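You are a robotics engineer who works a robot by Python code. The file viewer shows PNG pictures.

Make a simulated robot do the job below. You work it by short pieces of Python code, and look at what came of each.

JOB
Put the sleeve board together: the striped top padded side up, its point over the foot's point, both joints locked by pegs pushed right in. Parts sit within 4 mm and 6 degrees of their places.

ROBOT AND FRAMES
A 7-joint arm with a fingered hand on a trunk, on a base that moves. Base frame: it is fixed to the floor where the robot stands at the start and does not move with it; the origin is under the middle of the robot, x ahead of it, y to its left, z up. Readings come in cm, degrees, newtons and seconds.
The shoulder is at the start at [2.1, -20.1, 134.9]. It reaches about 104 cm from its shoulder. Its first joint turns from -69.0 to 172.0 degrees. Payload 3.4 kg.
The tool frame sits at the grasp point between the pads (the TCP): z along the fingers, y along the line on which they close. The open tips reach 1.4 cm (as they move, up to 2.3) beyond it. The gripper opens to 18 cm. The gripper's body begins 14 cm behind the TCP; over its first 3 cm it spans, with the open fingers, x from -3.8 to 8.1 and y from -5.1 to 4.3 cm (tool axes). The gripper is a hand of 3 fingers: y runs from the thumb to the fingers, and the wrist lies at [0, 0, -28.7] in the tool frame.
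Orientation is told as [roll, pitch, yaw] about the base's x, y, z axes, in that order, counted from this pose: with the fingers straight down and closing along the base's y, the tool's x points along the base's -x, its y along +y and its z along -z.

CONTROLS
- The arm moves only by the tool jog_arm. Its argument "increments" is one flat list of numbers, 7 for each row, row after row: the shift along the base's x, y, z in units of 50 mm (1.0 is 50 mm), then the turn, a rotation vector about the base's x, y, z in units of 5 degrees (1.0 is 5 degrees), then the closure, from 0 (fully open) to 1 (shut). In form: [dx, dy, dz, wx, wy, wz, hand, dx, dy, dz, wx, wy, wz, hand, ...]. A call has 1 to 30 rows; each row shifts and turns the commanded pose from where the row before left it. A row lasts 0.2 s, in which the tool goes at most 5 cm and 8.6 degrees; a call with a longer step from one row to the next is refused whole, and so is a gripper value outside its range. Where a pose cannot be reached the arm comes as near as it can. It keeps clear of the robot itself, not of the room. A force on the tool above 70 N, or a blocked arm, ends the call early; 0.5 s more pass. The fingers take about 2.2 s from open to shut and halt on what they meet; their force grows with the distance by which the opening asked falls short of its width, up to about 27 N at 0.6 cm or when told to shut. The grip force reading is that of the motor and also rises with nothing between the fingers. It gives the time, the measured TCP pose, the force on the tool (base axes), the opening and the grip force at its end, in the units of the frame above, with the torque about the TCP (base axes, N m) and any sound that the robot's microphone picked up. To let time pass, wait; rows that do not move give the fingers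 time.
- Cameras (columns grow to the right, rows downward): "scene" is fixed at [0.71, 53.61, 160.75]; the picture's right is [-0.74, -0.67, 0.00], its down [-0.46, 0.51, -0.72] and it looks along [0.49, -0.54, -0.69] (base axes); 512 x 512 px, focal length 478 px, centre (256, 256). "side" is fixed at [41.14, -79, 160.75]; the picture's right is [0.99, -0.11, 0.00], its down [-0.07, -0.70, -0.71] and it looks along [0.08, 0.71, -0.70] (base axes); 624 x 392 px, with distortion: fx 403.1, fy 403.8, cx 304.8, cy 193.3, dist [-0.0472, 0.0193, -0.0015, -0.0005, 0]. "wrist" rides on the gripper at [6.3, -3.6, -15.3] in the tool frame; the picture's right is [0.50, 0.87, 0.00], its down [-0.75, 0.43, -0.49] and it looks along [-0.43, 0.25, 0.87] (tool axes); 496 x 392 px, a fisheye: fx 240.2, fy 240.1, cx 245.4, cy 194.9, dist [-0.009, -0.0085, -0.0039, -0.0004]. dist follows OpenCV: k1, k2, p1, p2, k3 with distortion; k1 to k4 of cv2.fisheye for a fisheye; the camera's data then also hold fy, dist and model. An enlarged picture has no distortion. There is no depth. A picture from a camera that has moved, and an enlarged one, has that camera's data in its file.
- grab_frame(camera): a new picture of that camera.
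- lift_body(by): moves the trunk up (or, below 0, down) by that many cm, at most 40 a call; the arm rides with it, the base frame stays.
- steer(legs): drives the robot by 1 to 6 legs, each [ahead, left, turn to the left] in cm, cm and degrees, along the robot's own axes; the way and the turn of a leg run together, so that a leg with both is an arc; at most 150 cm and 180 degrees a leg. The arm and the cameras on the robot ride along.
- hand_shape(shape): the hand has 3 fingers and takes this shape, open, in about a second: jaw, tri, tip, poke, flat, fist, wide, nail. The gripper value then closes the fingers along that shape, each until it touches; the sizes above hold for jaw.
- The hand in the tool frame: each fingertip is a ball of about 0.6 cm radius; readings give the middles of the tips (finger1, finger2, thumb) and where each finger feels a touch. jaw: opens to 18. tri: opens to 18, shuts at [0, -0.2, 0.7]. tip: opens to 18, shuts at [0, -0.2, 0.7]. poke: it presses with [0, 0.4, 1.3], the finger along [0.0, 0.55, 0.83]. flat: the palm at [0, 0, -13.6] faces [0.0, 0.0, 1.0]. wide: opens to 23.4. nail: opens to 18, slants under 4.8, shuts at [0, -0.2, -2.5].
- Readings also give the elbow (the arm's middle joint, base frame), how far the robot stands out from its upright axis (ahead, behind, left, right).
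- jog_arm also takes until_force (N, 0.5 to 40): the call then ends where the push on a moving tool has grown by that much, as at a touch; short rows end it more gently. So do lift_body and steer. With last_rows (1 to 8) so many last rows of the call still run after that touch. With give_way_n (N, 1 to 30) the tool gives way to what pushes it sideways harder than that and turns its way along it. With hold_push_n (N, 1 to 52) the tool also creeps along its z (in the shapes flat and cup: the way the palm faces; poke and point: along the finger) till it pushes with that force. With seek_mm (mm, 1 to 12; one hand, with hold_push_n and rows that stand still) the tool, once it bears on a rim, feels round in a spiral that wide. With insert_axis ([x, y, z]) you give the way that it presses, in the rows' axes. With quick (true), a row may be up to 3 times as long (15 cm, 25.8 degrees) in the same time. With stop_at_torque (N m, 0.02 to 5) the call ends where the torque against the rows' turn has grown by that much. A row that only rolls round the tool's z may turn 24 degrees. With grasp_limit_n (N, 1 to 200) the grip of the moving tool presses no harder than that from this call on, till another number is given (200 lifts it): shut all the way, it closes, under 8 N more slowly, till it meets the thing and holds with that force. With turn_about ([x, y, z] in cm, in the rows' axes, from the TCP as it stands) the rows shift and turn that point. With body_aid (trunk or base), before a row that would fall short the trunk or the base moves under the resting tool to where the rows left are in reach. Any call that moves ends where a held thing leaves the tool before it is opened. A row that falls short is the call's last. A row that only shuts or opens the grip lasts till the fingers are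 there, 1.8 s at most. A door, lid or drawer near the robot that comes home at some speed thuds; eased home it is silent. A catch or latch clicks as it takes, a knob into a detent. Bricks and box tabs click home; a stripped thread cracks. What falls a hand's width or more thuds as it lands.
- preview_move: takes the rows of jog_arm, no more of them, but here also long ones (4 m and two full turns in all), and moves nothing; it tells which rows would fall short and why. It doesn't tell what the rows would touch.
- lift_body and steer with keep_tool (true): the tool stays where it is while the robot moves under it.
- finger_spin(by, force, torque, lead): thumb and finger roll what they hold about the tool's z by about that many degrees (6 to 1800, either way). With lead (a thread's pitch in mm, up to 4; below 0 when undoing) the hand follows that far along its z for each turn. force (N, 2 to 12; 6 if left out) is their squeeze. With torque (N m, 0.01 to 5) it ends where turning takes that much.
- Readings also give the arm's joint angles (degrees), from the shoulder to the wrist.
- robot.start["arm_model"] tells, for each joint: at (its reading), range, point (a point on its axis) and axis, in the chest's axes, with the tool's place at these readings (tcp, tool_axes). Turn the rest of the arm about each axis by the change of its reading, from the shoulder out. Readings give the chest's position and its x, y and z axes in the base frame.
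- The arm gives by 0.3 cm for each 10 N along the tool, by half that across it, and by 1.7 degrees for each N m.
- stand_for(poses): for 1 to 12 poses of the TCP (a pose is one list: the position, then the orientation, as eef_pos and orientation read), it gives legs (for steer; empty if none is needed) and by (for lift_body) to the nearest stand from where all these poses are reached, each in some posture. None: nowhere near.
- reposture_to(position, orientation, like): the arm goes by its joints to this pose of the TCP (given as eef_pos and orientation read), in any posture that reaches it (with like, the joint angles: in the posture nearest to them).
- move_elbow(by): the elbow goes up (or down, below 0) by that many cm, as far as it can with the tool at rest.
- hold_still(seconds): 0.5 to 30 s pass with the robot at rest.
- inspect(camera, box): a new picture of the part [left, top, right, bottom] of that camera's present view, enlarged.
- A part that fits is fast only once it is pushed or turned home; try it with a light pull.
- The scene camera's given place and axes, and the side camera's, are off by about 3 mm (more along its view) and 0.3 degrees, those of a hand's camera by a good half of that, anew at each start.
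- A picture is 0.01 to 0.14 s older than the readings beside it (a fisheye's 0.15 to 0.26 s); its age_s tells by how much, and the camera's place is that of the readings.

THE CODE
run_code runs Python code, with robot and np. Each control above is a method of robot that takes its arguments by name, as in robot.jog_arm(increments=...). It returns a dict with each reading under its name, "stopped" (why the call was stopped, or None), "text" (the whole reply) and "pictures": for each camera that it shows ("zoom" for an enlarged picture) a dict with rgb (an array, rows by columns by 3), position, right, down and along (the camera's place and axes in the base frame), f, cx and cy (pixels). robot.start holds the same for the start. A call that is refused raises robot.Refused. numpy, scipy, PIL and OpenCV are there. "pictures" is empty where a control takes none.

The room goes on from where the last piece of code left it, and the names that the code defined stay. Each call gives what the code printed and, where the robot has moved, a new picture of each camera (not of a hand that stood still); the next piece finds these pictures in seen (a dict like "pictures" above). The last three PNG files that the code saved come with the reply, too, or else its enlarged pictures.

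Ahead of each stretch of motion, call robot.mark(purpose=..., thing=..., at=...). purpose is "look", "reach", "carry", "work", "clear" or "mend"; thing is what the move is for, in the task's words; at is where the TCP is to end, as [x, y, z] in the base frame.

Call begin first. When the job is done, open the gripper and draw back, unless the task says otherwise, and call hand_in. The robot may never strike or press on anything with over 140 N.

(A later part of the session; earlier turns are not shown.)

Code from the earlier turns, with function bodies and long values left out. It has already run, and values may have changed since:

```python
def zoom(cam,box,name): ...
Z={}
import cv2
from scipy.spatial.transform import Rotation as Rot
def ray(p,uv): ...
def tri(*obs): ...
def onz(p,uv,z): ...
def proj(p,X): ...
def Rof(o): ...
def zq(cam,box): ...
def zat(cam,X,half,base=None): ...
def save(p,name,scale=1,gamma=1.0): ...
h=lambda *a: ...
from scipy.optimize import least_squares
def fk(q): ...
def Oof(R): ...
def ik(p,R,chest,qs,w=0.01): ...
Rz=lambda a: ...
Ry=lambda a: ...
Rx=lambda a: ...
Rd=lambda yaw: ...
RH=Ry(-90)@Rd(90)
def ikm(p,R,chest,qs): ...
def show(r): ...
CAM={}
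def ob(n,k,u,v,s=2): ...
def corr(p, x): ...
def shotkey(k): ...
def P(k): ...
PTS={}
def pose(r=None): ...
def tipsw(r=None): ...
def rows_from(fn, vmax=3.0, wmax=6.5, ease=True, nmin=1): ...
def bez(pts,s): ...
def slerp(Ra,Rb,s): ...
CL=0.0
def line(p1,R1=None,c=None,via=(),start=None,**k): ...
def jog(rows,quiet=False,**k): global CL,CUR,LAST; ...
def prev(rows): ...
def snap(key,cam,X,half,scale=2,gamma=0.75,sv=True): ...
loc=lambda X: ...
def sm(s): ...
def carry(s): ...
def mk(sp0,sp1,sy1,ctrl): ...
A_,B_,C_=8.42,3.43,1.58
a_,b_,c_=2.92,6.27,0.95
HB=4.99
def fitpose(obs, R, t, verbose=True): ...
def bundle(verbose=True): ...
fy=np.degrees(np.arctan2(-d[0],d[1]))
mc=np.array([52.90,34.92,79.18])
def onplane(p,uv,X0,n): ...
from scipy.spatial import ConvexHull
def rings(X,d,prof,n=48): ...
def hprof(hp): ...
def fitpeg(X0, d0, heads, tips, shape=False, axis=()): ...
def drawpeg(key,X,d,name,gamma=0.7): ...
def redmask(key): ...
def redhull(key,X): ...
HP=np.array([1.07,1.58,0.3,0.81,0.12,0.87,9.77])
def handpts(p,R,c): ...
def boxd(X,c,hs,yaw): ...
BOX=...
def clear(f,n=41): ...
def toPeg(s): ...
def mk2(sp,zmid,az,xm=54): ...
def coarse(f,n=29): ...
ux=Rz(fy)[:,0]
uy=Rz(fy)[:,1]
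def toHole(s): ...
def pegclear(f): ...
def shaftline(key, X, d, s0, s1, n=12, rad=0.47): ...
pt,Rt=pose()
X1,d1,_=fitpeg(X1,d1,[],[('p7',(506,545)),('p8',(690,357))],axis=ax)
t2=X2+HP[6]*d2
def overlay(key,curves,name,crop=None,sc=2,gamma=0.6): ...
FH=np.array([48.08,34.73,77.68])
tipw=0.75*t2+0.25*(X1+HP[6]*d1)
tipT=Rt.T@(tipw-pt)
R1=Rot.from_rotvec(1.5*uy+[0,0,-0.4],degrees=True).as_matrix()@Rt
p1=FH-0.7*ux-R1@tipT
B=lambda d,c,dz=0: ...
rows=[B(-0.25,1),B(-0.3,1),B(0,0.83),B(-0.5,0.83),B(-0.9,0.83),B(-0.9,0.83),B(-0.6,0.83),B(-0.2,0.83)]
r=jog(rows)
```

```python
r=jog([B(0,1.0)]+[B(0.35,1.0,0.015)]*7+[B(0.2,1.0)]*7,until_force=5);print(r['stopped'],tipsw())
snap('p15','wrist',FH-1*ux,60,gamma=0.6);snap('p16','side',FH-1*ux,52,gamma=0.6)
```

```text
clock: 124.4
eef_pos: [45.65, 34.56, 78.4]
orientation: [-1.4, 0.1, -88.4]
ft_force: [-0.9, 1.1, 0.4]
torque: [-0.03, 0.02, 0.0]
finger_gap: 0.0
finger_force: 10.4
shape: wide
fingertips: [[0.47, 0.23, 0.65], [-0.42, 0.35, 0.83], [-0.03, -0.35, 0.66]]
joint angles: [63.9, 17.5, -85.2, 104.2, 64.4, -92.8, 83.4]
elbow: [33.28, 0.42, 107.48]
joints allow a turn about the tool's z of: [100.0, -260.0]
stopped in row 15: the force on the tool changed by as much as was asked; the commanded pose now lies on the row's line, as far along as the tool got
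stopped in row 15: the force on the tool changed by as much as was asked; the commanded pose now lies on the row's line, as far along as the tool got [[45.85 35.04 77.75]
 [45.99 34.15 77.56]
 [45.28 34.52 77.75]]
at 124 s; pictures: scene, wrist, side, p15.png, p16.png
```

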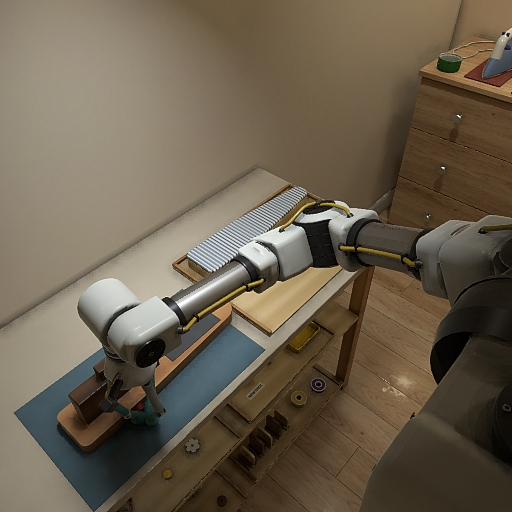

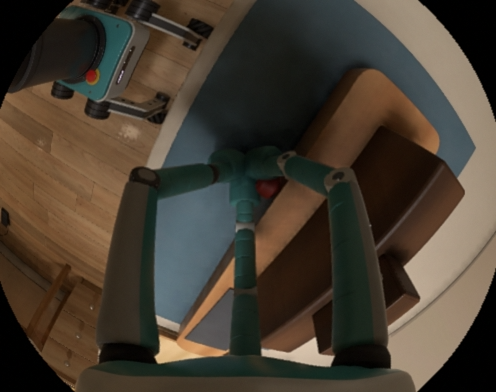

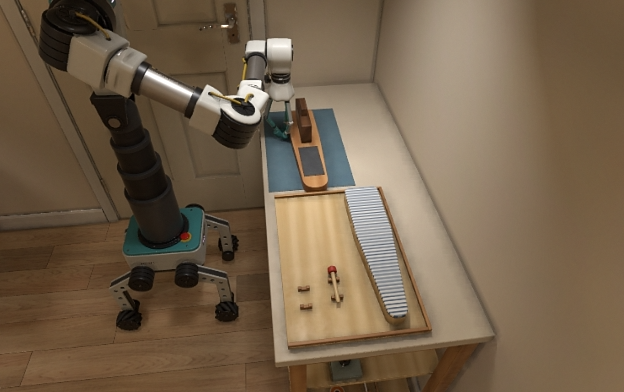

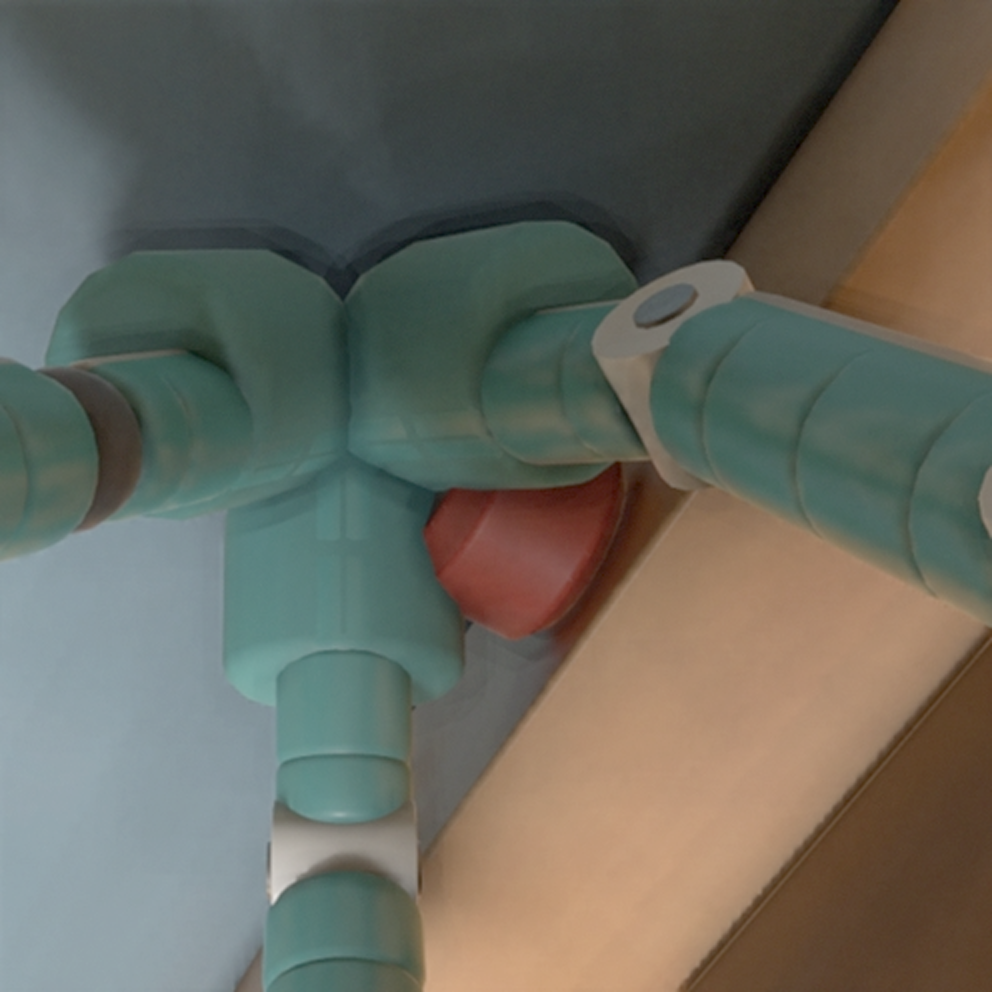

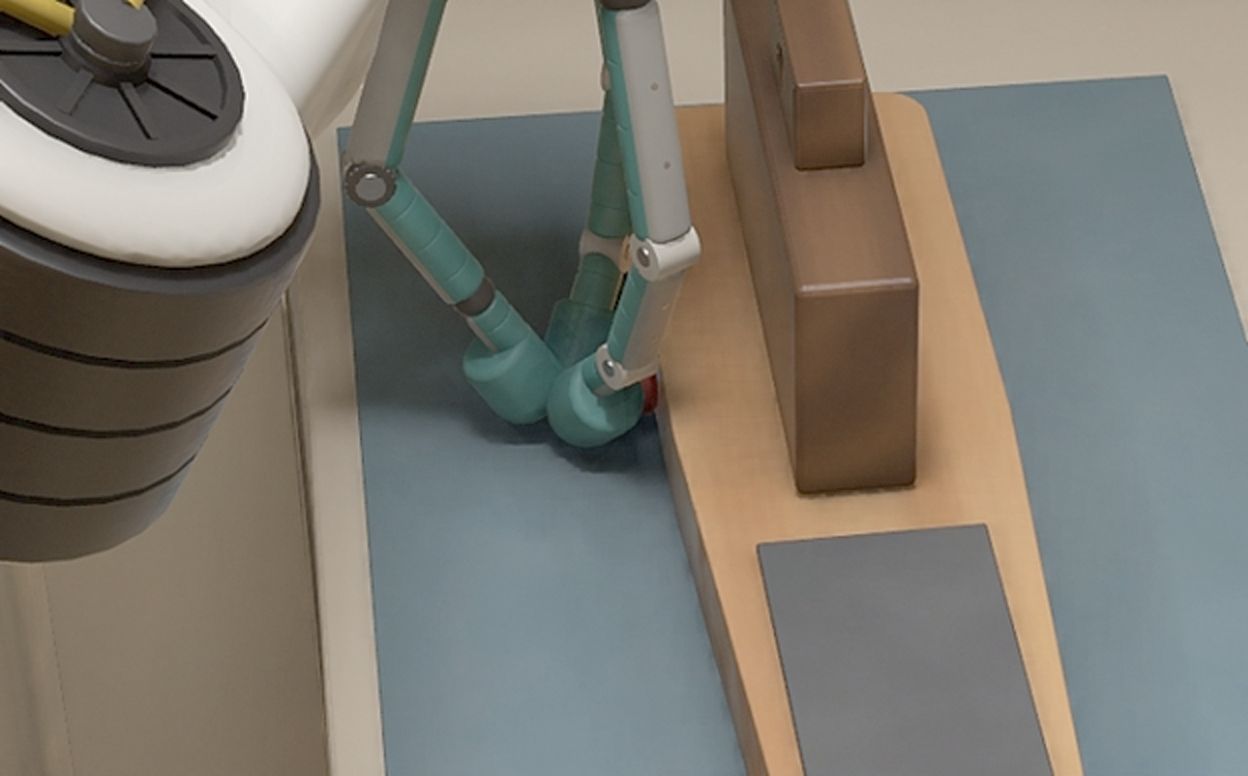

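```python
for k in ['a8','a9','a10','a11','a12','a13']: CAM[k]='scene' if abs(Z[k]['position'][0]-0.71)<0.01 else 'side'
snap('t1','scene',[66,-3,79],43,gamma=0.7);snap('t2','side',[66.5,-32,79],52,gamma=0.7);snap('t3','scene',[66,-27,79],50,gamma=0.7)
```

```text
at 124 s; pictures: t1.png, t2.png, t3.png
```

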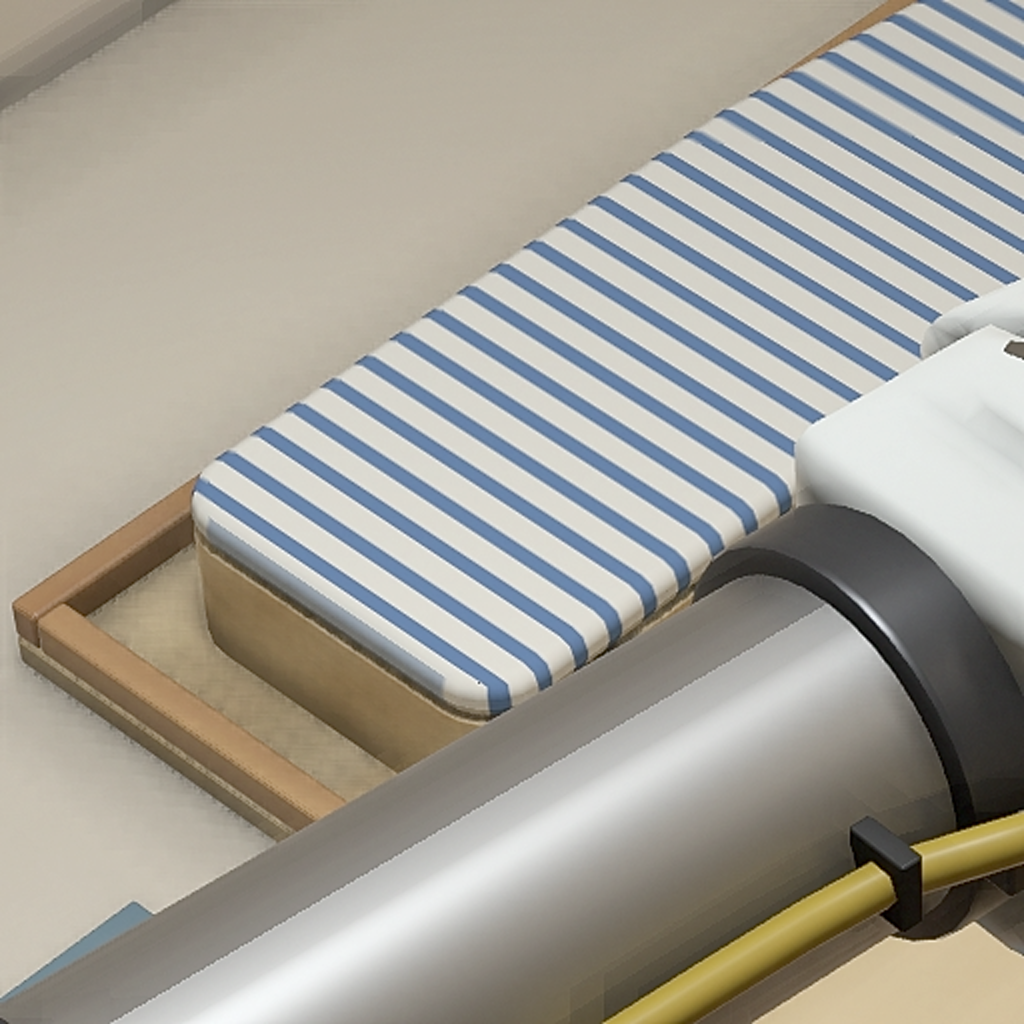

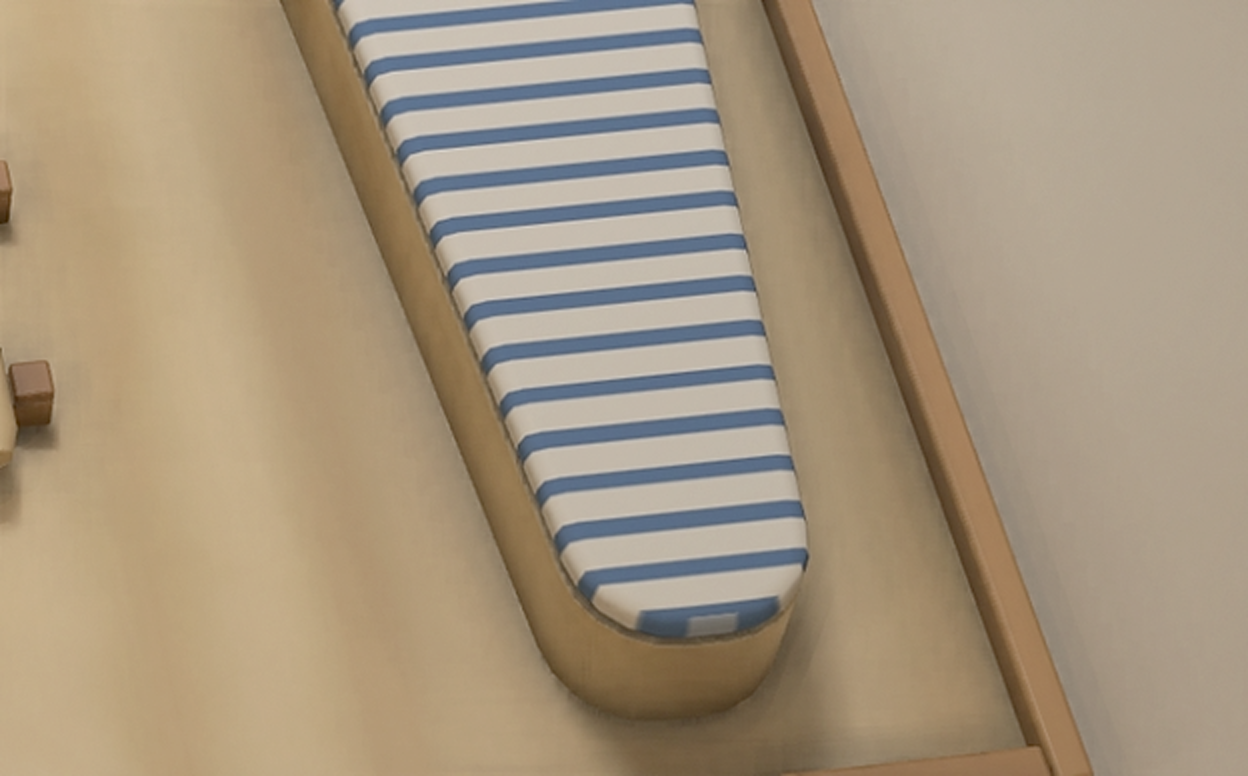

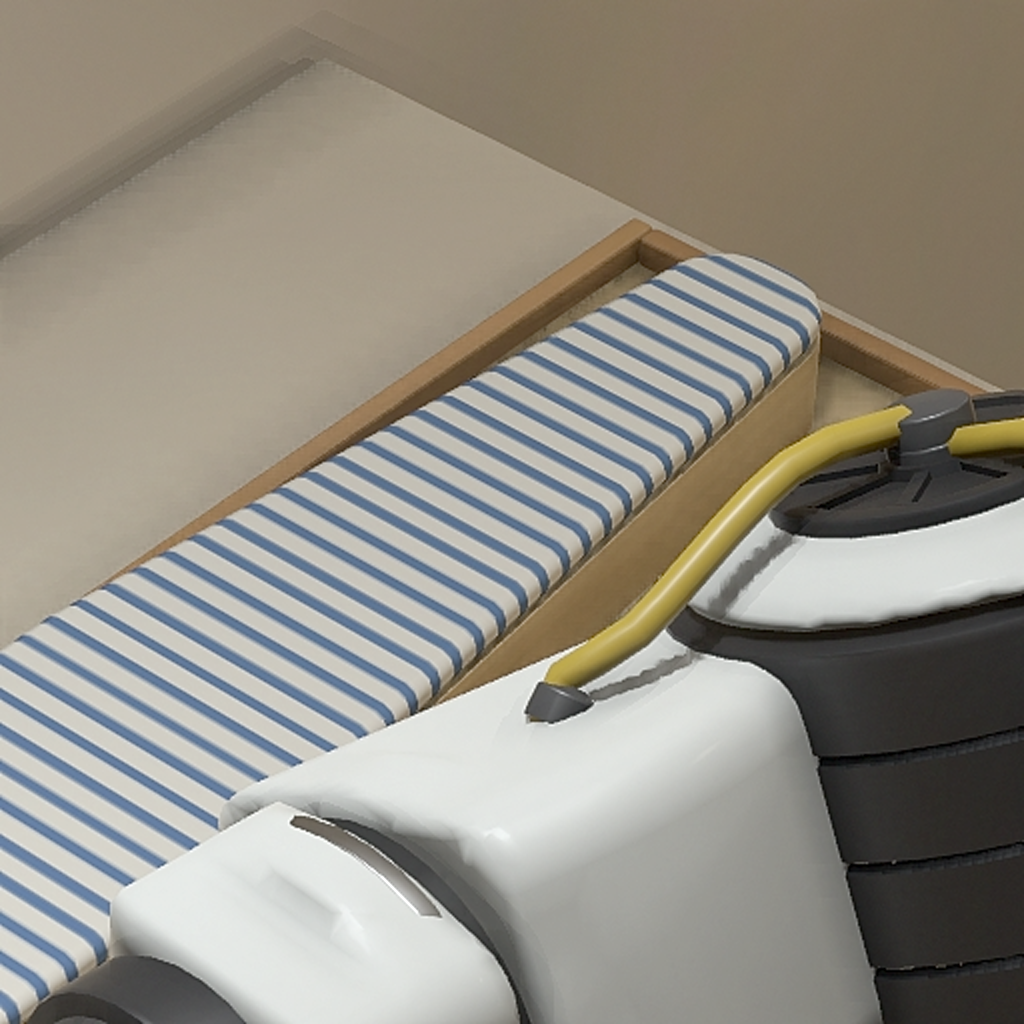

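```python
from scipy.ndimage import map_coordinates
zf=76.88
for k,uvs in [('a7',[(333,200),(400,448),(461,686),(500,774)]),('t2',[(282,5),(420,355),(540,650),(640,718),(700,716),(760,690)]),('t1',[(212,640),(394,768)]),('w7',[(440,985),(700,735),(900,578),(940,563)])]:
    print(k,np.array([onz(P(k),h(*uv),zf) for uv in uvs]))
for k,uvs in [('a7',[(745,95),(910,545),(950,770)]),('t2',[(697,5),(807,540)]),('t1',[(300,402),(700,128)])]:
    print(k,'pad',np.array([onz(P(k),h(*uv),80.6) for uv in uvs]))
print('rim',tri((P('t1'),h(40,622)),(P('a7'),h(748,33))),onz(P('t2'),h(1040,710),77.78),onz(P('t2'),h(778,3),77.78))
print(PTS['th'])
```

```text
a7 [[ 61.51   1.29  76.88]
 [ 61.65  -6.85  76.88]
 [ 61.69 -13.93  76.88]
 [ 62.07 -16.43  76.88]]
t2 [[ 62.5  -21.09  76.88]
 [ 63.5  -29.95  76.88]
 [ 64.32 -36.62  76.88]
 [ 65.89 -38.22  76.88]
 [ 67.06 -38.3   76.88]
 [ 68.37 -37.89  76.88]]
t1 [[70.2   2.55 76.88]
 [64.67  2.54 76.88]]
w7 [[ 61.83 -15.33  76.88]
 [ 61.27  -4.51  76.88]
 [ 61.74   1.48  76.88]
 [ 62.2    2.32  76.88]]
a7 pad [[ 71.03   0.18  80.6 ]
 [ 71.3  -13.98  80.6 ]
 [ 70.53 -20.08  80.6 ]]
t2 pad [[ 70.19 -24.56  80.6 ]
 [ 68.91 -36.82  80.6 ]]
t1 pad [[ 71.04  -1.14  80.6 ]
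 [ 71.15 -13.12  80.6 ]]
rim (array([72.61,  5.12, 77.75]), array([0.08, 0.08])) [ 73.3  -39.29  77.78] [ 72.97 -22.77  77.78]
[61.59 -8.92 78.38]
at 124 s; pictures: none, as the robot has not moved
```

```python
# body frame: origin at the mortise's middle on the underside; x across, y toward the wide end
SH=dict(W=4.76,Lb=11.45,Ls=5.0,w=2.4,Lt=29.4,rc=1.5,tw=3.12,tp=0.85,ins=0.05,rp=0.5)
def outline(sh,ins=0):
    W,Lb,Ls,w,Lt,rc=[sh[k] for k in ['W','Lb','Ls','w','Lt','rc']]
    half=[]
    for a in np.radians(np.linspace(90,0,7)): half.append([W-rc+(rc-ins)*np.cos(a),Lb-rc+(rc-ins)*np.sin(a)])
    half.append([W-ins,-Ls])
    for a in np.radians(np.linspace(-6,-82,7)): half.append([(w-ins)*np.cos(a),-Lt+w+(w-ins)*np.sin(a)])
    half=np.array(half);return np.vstack([half,half[::-1]*[-1,1]])
def verts(sh):
    L=[(0,0),(0,sh['tw'])]+[(sh['ins']+sh['rp']*(1-np.cos(a)),sh['tw']+sh['tp']-sh['rp']+sh['rp']*np.sin(a)) for a in np.radians([0,22,45,68,90])]
    return np.vstack([np.c_[outline(sh,i),np.full(30,z)] for i,z in L])
def find_edges(key,V,rng,step=8,mask=None,thr=2.0):
    p=P(key);uv=proj(p,V);hull=ConvexHull(uv).vertices
    im=cv2.GaussianBlur(Z[key]['rgb'].astype(np.float32),(0,0),0.7);H,W=im.shape[:2];out=[]
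    for i,j in zip(hull,np.roll(hull,-1)):
        L=np.linalg.norm(uv[j]-uv[i]);t=(uv[j]-uv[i])/L;n=np.array([t[1],-t[0]])
        m=int(L//step) or (1 if L>step/2 else 0)
        for a in (np.arange(m)+0.5)/max(m,1):
            c=proj(p,V[i]*(1-a)+V[j]*a)[0]
            if not(rng+3<c[0]<W-rng-3 and rng+3<c[1]<H-rng-3): continue
            if mask is not None and not mask(c*2,V[i]*(1-a)+V[j]*a): continue
            o=np.arange(-rng,rng+0.01,0.25);g=0
            for dt in (-2,-1,0,1,2):
                q=c+o[:,None]*n+dt*t-0.5
                g=g+np.stack([map_coordinates(im[...,ch],[q[:,1],q[:,0]],order=1) for ch in range(3)],1)/5
            gm=np.linalg.norm(np.gradient(g,0.25,axis=0),axis=1);k=np.argmax(gm)
            if gm[k]>thr and 0<k<len(o)-1: out.append((key,i,j,a,c+o[k]*n,n))
    return out
def fittop(x0,keys,holes=(),free=(),masks={},rngs=(8,4,3),fixrp=False,pts=()):
    x=np.r_[x0,[SH[k] for k in free]].astype(float);Pk={k:P(k) for k in set(keys)|{k for k,_ in holes}|{q[1] for q in pts}}
    def un(x):
        sh=dict(SH);sh.update(zip(free,x[6:]));R=Rot.from_euler('xyz',x[3:6],degrees=True).as_matrix()
        return sh,R,verts(sh)@R.T+x[:3]
    for rng in rngs:
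        E={k:find_edges(k,un(x)[2],rng,mask=masks.get(k)) for k in keys}
        E={k:[np.array(c) for c in list(zip(*e))[1:]] for k,e in E.items() if e}
        def f(x):
            sh,R,V=un(x);res=[]
            for k,(i,j,a,c,n) in E.items(): res.append(((proj(Pk[k],V[i]*(1-a[:,None])+V[j]*a[:,None])-c)*n).sum(1))
            for k,uv in holes: res.append(4*(proj(Pk[k],R@[-sh['W'],0,1.56]+x[:3])[0]-np.array(uv)/2))
            for m,k,uv in pts: res.append(2*(proj(Pk[k],R@m+x[:3])[0]-np.array(uv)/2))
            res.append((x[6:]-[SH[k] for k in free])*3)
            if fixrp: res.append(x[3:5]*100)
            return np.concatenate(res)
        s=least_squares(f,x,loss='cauchy',f_scale=0.8);x=s.x
    print('pose',x[:6],'med res',np.median(np.abs(s.fun)).round(2),{k:len(e[0]) for k,e in E.items()},dict(zip(free,x[6:].round(2))))
    return x[:6],un(x)[0],un(x)[2]
def drawtop(key,V,name,extra=()):
    uv=proj(P(key),V);overlay(key,[V[ConvexHull(uv).vertices]]+list(extra),name,gamma=0.75)
xT,sh,V=fittop([66.35,-8.9,76.85,0,0,0.4],['a7','a8','a9','a10','t2'],holes=[('f1',(531,309)),('w7',(605,878)),('w3',(153,679)),('g4',(850,643))],free=['W','Lb','Ls','w','Lt','rc','tp','ins','rp'],fixrp=True,rngs=(7,4,3,3))
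SH=sh
drawtop('a7',V,'o1');drawtop('a9',V,'o2');drawtop('t2',V,'o3')
```

```text
pose [66.4  -8.91 76.85 -0.14 -0.    0.52] med res 0.26 {'a7': 118, 'a8': 91, 'a9': 134, 'a10': 106, 't2': 86} {'W': np.float64(4.81), 'Lb': np.float64(11.49), 'Ls': np.float64(4.95), 'w': np.float64(2.43), 'Lt': np.float64(29.68), 'rc': np.float64(1.37), 'tp': np.float64(0.92), 'ins': np.float64(0.07), 'rp': np.float64(0.51)}
at 124 s; pictures: o1.png, o2.png, o3.png
```

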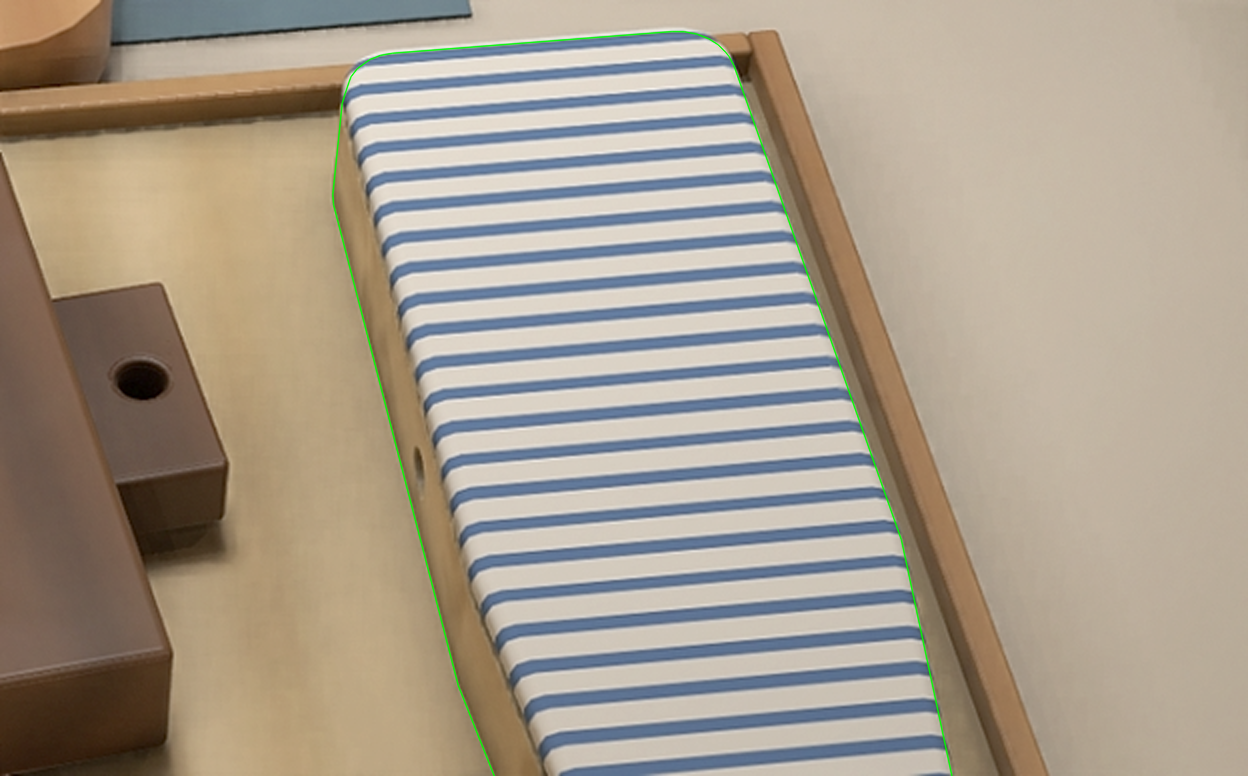

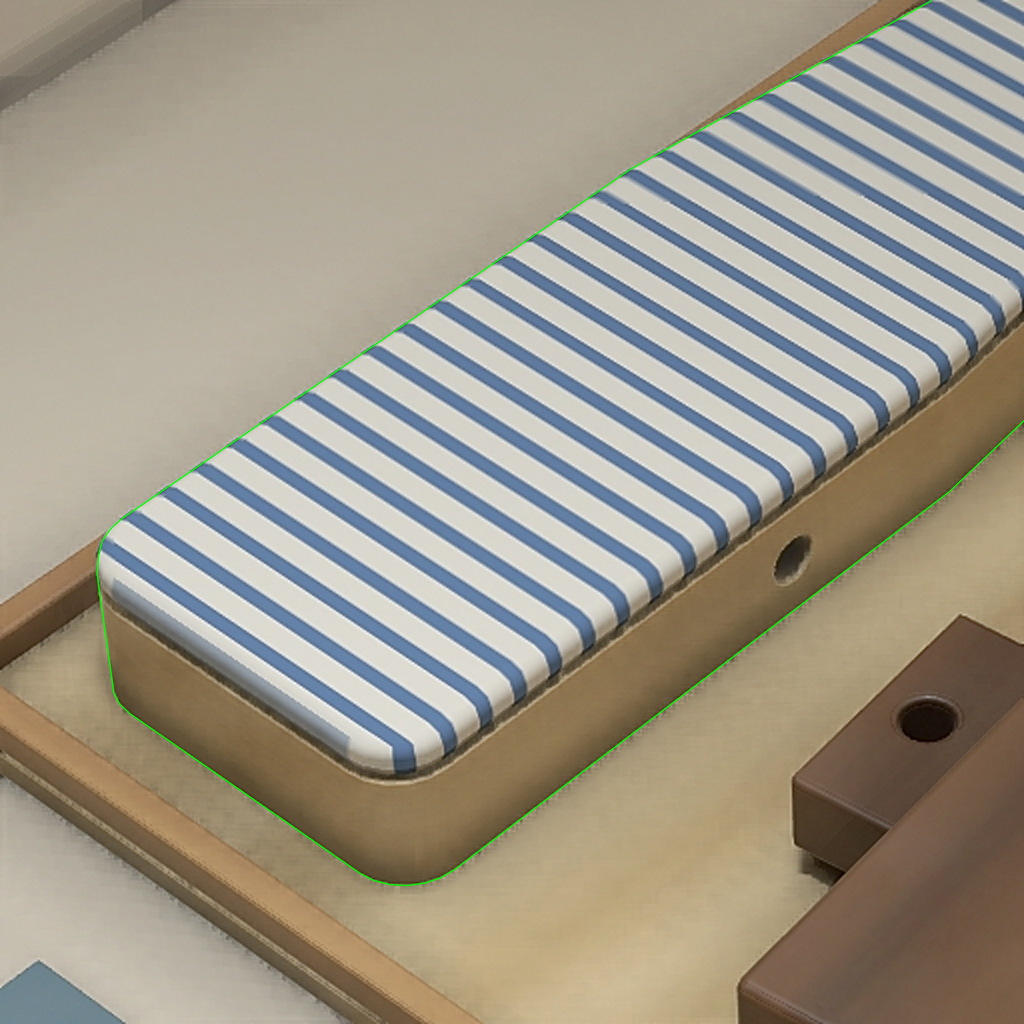

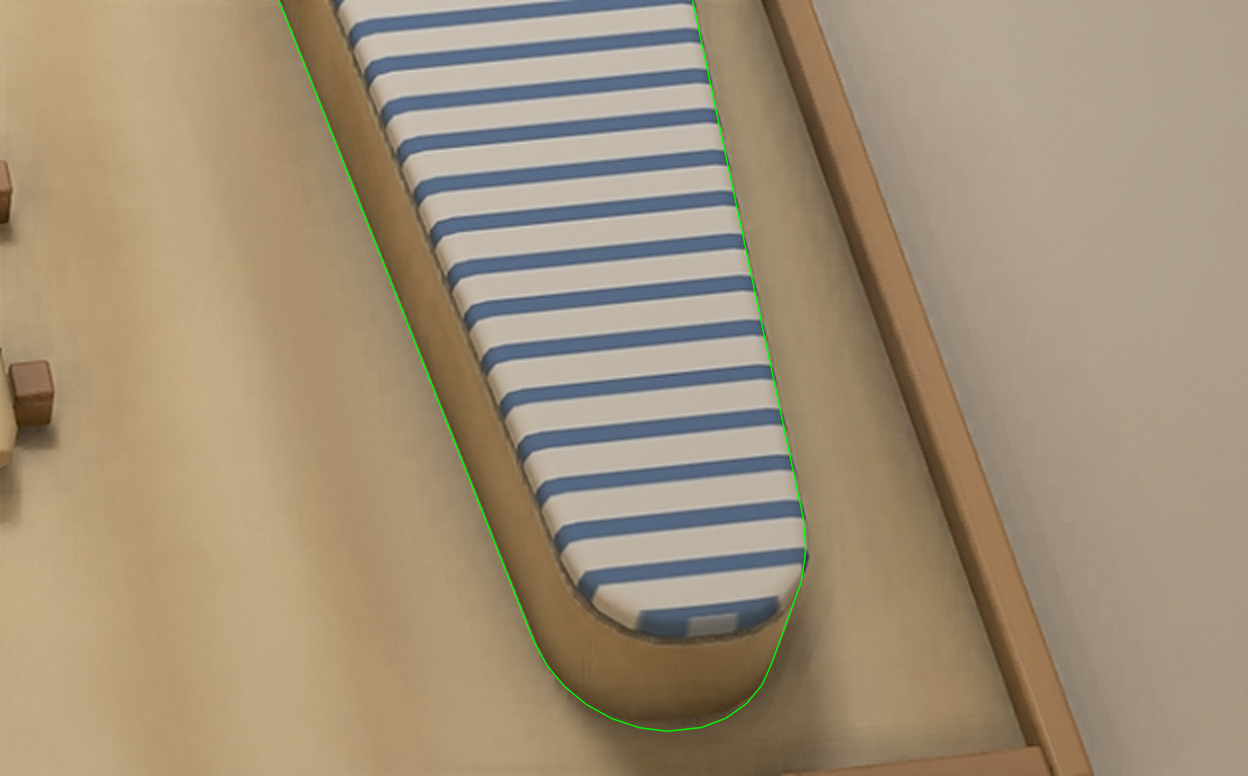

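```python
robot.mark(purpose='clear',thing='first peg',at=[43.5,33.5,82])
p0,Ra=pose()
r=jog(line(p0+[-1.6,-0.5,3.5],None,c=0.9,via=[p0+[-1.6,0,0.3]],vmax=1.2));print(r['stopped'])
snap('p17','wrist',FH-0.7*ux,42,gamma=0.5);snap('p18','side',FH-1*ux,52,gamma=0.6)
```

```text
clock: 126.0
eef_pos: [44.04, 34.17, 81.77]
orientation: [-1.4, 0.1, -88.4]
ft_force: [-0.1, -0.9, 0.2]
torque: [-0.03, -0.01, 0.01]
finger_gap: 2.37
finger_force: 0.0
shape: wide
fingertips: [[1.51, 0.86, 0.71], [-1.48, 0.81, 0.64], [-0.03, -1.79, 0.79]]
joint angles: [65.2, 19.1, -83.0, 110.1, 66.7, -96.5, 86.7]
elbow: [33.41, -0.62, 108.57]
joints allow a turn about the tool's z of: [90.0, -260.0]
None
at 126 s; pictures: scene, wrist, side, p17.png, p18.png
```

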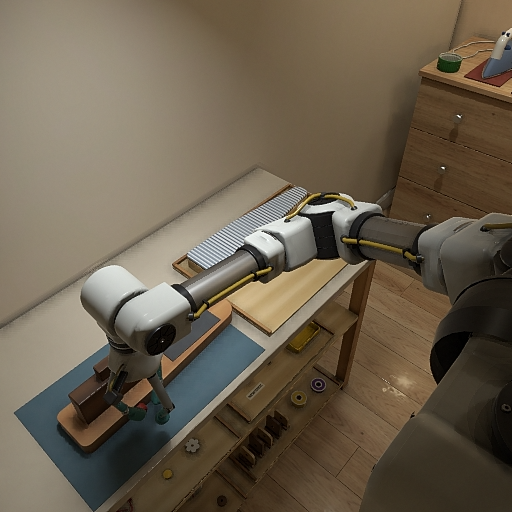

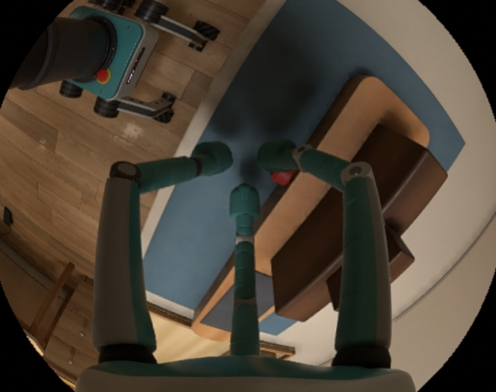

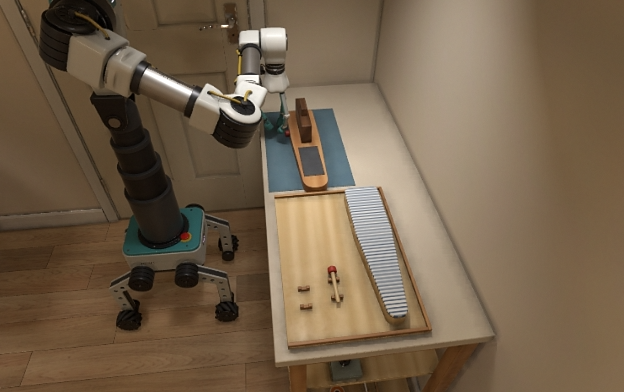

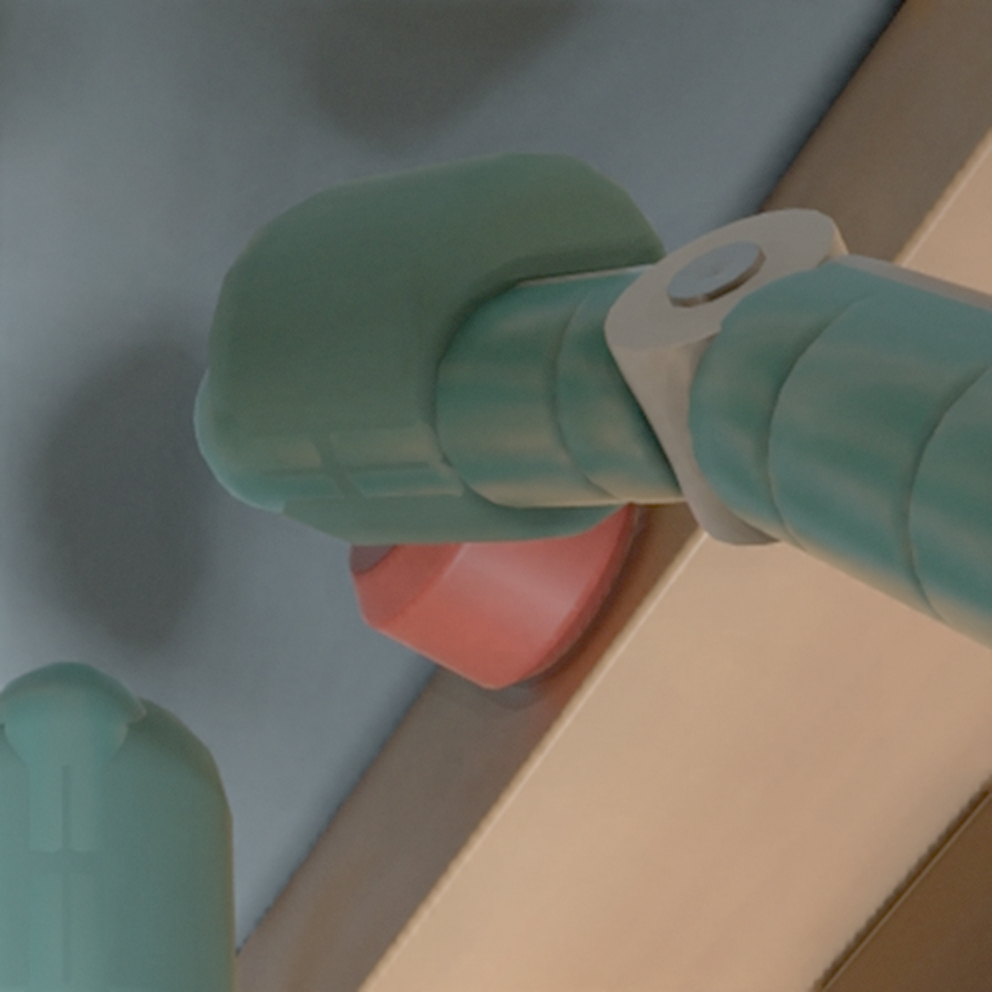

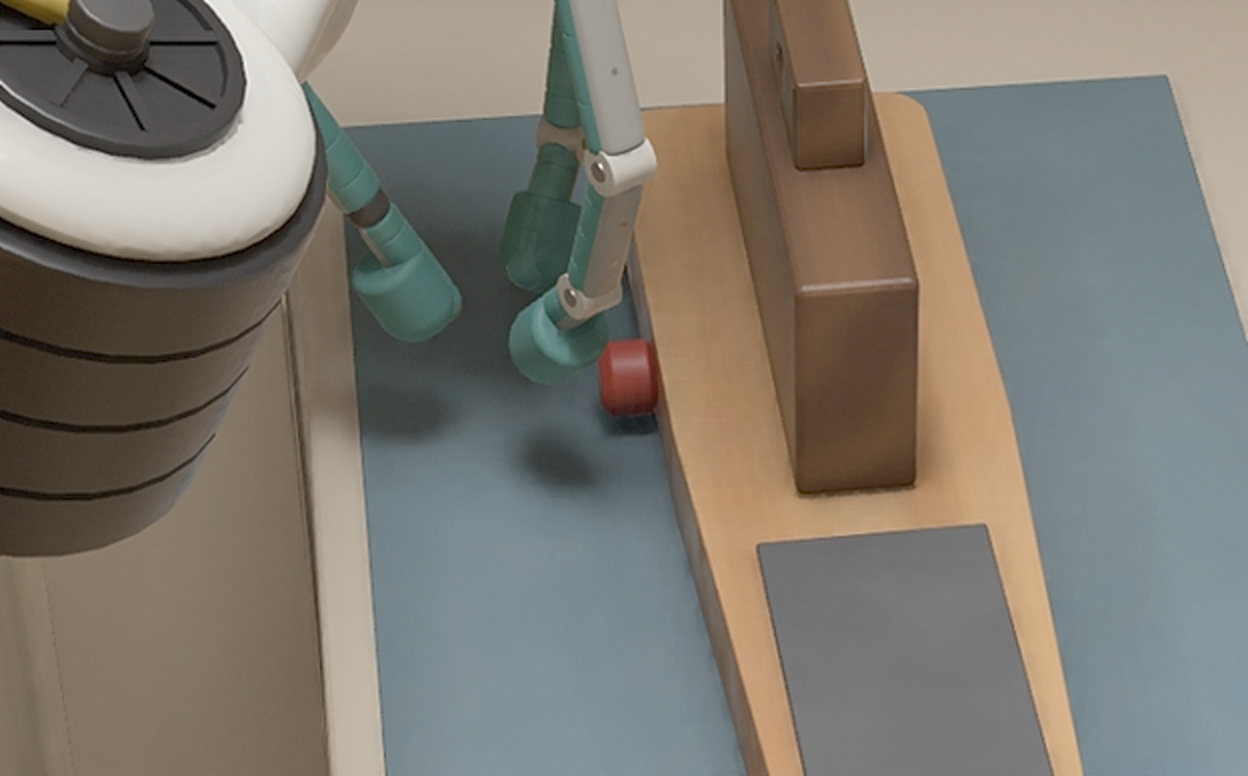

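```python
Rtop=Rot.from_euler('z',xT[5],degrees=True).as_matrix()
gT=xT[:3]+Rtop@[1.6,-7.9,0];gT[2]=79.45
p0,Ra=pose();Rb=Rd(xT[5]-90);pe=gT+[0,0,3.6]
def toTop(s):
    return bez([p0,p0+[-2,-6,9],[46,5,92],pe+[-3,3,8],pe],s),slerp(Ra,Rb,s),0.9+(0.21-0.9)*sm((s-0.1)/0.6)
BOX['top']=([66.4,-18,78.9],[4.8,20.6,2.0],0.5)
print(gT,clear(toTop))
rows=rows_from(toTop,vmax=3.5);print(len(rows))
pv=prev(np.vstack([rows,[0,0,-0.72,0,0,0,0.21]]))
if 'every row is in reach' in pv['text']:
    robot.mark(purpose='reach',thing='striped top',at=[float(v) for v in gT])
    r=jog(np.vstack([rows,[[0,0,0,0,0,0,0.21]]*2]));print(tipsw())
    r=jog(np.vstack([line(gT,Rb,via=[[gT[0],gT[1],82]],vmax=0.5),[[0,0,0,0,0,0,CL]]*1]),until_force=2.5);print(r['stopped'],tipsw())
    snap('t4','scene',[50.5,34.8,82],45,gamma=0.6);snap('t5','side',[67,-16,80],62)
```

```text
[ 68.07 -16.79  79.45] {'post': (np.float64(4.0), np.float64(0.0)), 'ten': (np.float64(4.3), np.float64(0.0)), 'foot': (np.float64(3.0), np.float64(0.0)), 'top': (np.float64(1.7), np.float64(1.0)), 'table': (np.float64(4.1), np.float64(0.0))}
20
every row is in reach
fingertips at the last pose, as now bent (base frame): [[68.9, -15.3, 78.8], [68.9, -18.3, 78.8], [66.2, -16.8, 78.8]]
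clock: 131.7
eef_pos: [67.95, -16.86, 83.2]
orientation: [-0.3, 0.1, -89.6]
ft_force: [0.4, -0.4, 0.8]
mean force: [-0.08, -0.24, -0.07]
torque: [-0.02, -0.02, 0.02]
finger_gap: 18.6
finger_force: 0.0
shape: wide
fingertips: [[8.52, 4.98, 0.57], [-8.51, 4.91, 0.52], [-0.01, -9.92, 0.59]]
joint angles: [74.8, 37.5, -72.9, 47.9, 75.4, -85.6, 8.6]
elbow: [31.39, -12.19, 115.69]
joints allow a turn about the tool's z of: [170.0, -180.0]
[[ 72.87  -8.3   82.62]
 [ 72.92 -25.33  82.64]
 [ 58.03 -16.94  82.66]]
clock: 134.2
eef_pos: [68.21, -16.71, 79.45]
orientation: [0.1, -0.2, -89.6]
ft_force: [-0.6, -0.5, -0.5]
torque: [-0.04, -0.01, -0.01]
finger_gap: 18.6
finger_force: 0.1
shape: wide
fingertips: [[8.52, 4.98, 0.57], [-8.51, 4.91, 0.52], [-0.01, -9.92, 0.59]]
joint angles: [72.4, 34.8, -72.9, 42.9, 74.5, -81.9, 6.4]
elbow: [31.65, -10.58, 114.61]
joints allow a turn about the tool's z of: [170.0, -170.0]
None [[ 73.13  -8.16  78.86]
 [ 73.18 -25.19  78.97]
 [ 58.29 -16.79  78.84]]
at 134 s; pictures: scene, wrist, side, t4.png, t5.png
```

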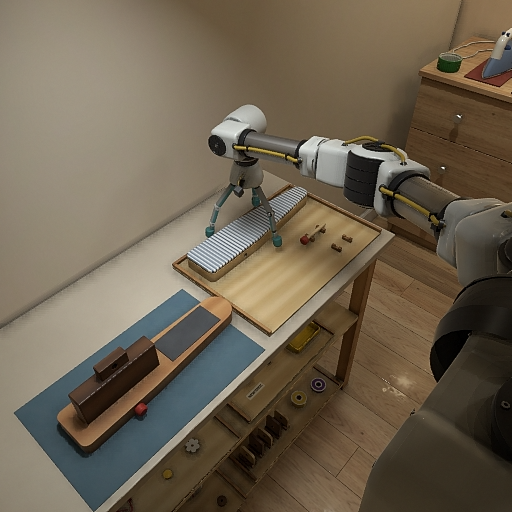

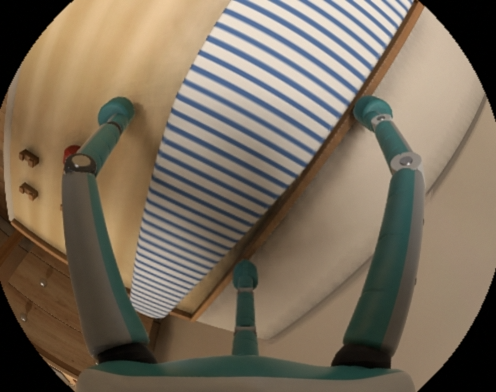

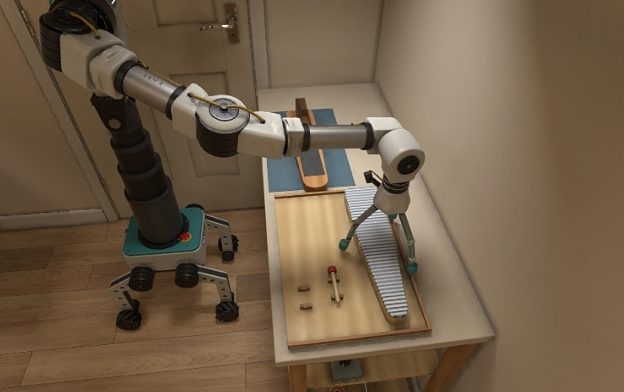

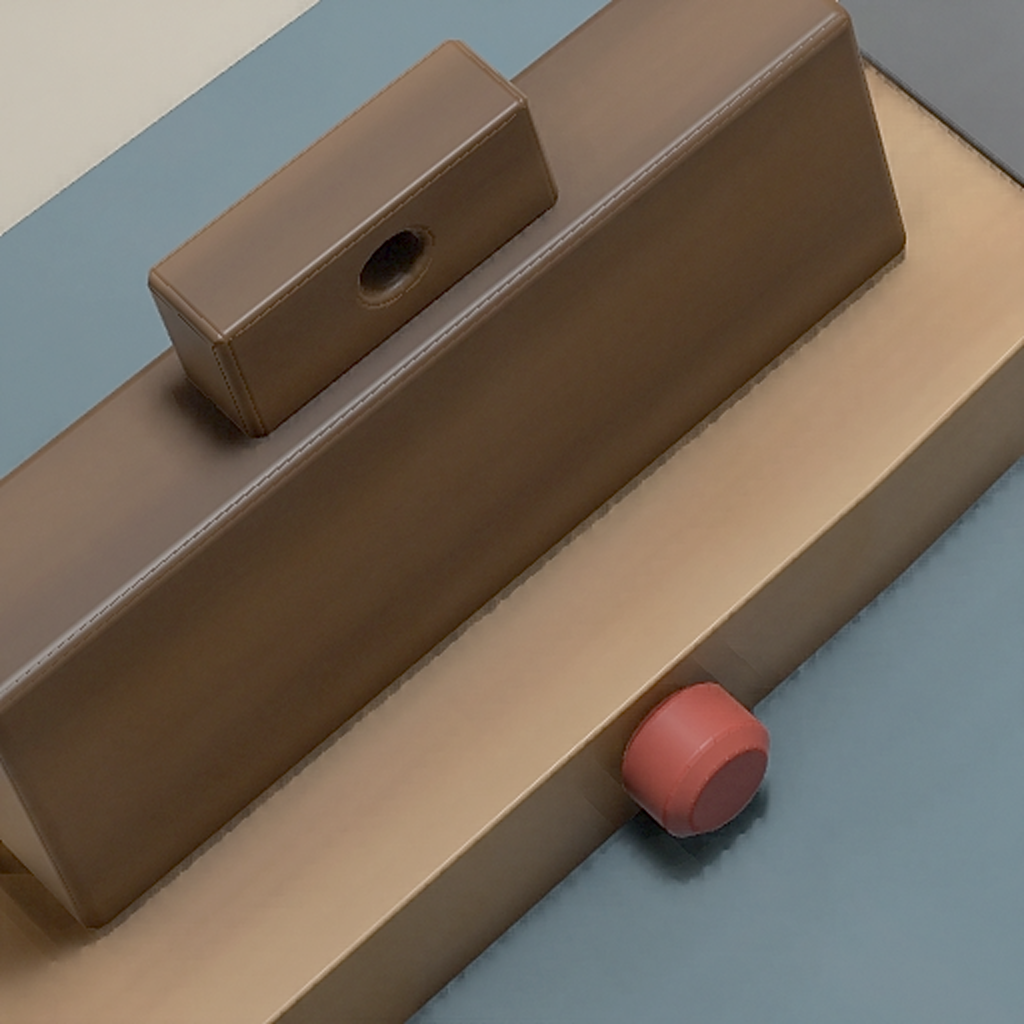

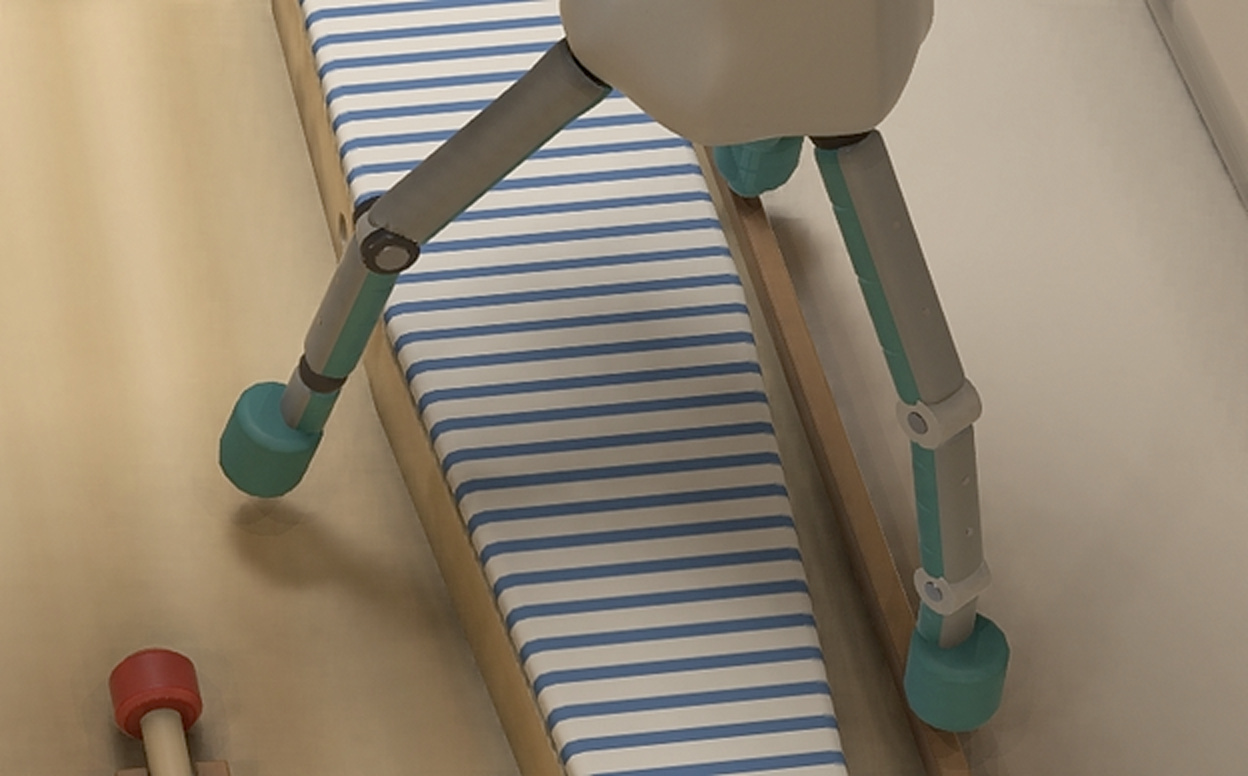

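```python
obs=[((-a_,-b_,c_),'t4',(147,277),.5),((-a_,-b_,-c_),'t4',(220,341),.5),((a_,-b_,-c_),'t4',(526,99),.5),((a_,-b_,c_),'t4',(453,38),.5),((A_,-B_,-C_),'t4',(848,8),.5),((A_,B_,-C_),'t4',(907,250),.5),((-A_,B_,-C_),'t4',(92,931),.5),((0,-HB,-c_),'t4',(396,267),.7),
((a_,-b_,-c_),'p18',(793,85),.6),((a_,-b_,c_),'p18',(866,82),.6),((A_,-B_,-C_),'p18',(796,289),.6),((A_,-B_,C_),'p18',(919,280),.6),((A_,B_,-C_),'p18',(798,494),.6),((A_,B_,C_),'p18',(917,484),.6)]
Rp,tp=fitpose(obs,Rz(fy)@RH,mc+[0,0,B_]);dv=Rot.from_matrix(Rp@(Rz(fy)@RH).T).as_rotvec(degrees=True);print('post',tp,dv)
FH2=tp-4.78*ux+[0,0,-HB]
XP,dP,_=fitpeg(FH2-1.6*ux,ux,['t4','p18'],[],axis=[('t4',tuple(2*proj(P('t4'),FH2+5*ux)[0])),('p18',tuple(2*proj(P('p18'),FH2+5*ux)[0]))])
print('head back rel foot side',Rz(fy).T@(XP-FH2))
r=jog([[0,0,-0.03,0,0,0,0.24]]+[[0,0,0,0,0,0,1.0]]*6,grasp_limit_n=22);print(tipsw())
```

```text
res [[-0.2, -1.0], [0.1, 0.6], [0.7, 0.5], [0.2, -0.5], [0.2, 1.3], [-0.3, -0.8], [0.2, 0.5], [-0.6, -0.2], [0.9, -0.6], [-0.1, -1.2], [0.9, 0.1], [-0.8, 0.1], [0.7, 0.4], [-1.1, 0.6]]
post [53.07 34.98 82.71] [-0.02 -0.22 -0.49]
back [46.78 34.64 77.74] yaw,pitch [ 2.94 -0.56] tip [56.54 35.14 77.65] rms 1.23 
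head back rel foot side [-1.52 -0.12  0.02]
clock: 138.3
eef_pos: [68.29, -16.77, 79.23]
orientation: [0.0, -0.1, -89.7]
ft_force: [0.3, -1.5, 0.0]
mean force: [-0.3, -0.64, 0.22]
torque: [0.03, -0.05, -0.09]
finger_gap: 9.42
finger_force: 21.5
shape: wide
fingertips: [[3.47, 3.29, 0.76], [-2.57, 2.64, 0.58], [-0.1, -6.55, 0.73]]
touch: [[3.52, 2.95, 0.68], [-2.6, 2.32, 0.56], [0.0, -6.4, 0.75]]
joint angles: [72.4, 34.5, -72.9, 42.2, 74.6, -81.7, 6.2]
elbow: [31.64, -10.49, 114.34]
joints allow a turn about the tool's z of: [170.0, -170.0]
[[ 71.56 -13.28  78.46]
 [ 70.94 -19.33  78.65]
 [ 61.74 -16.91  78.5 ]]
at 138 s; pictures: scene, wrist, side
```

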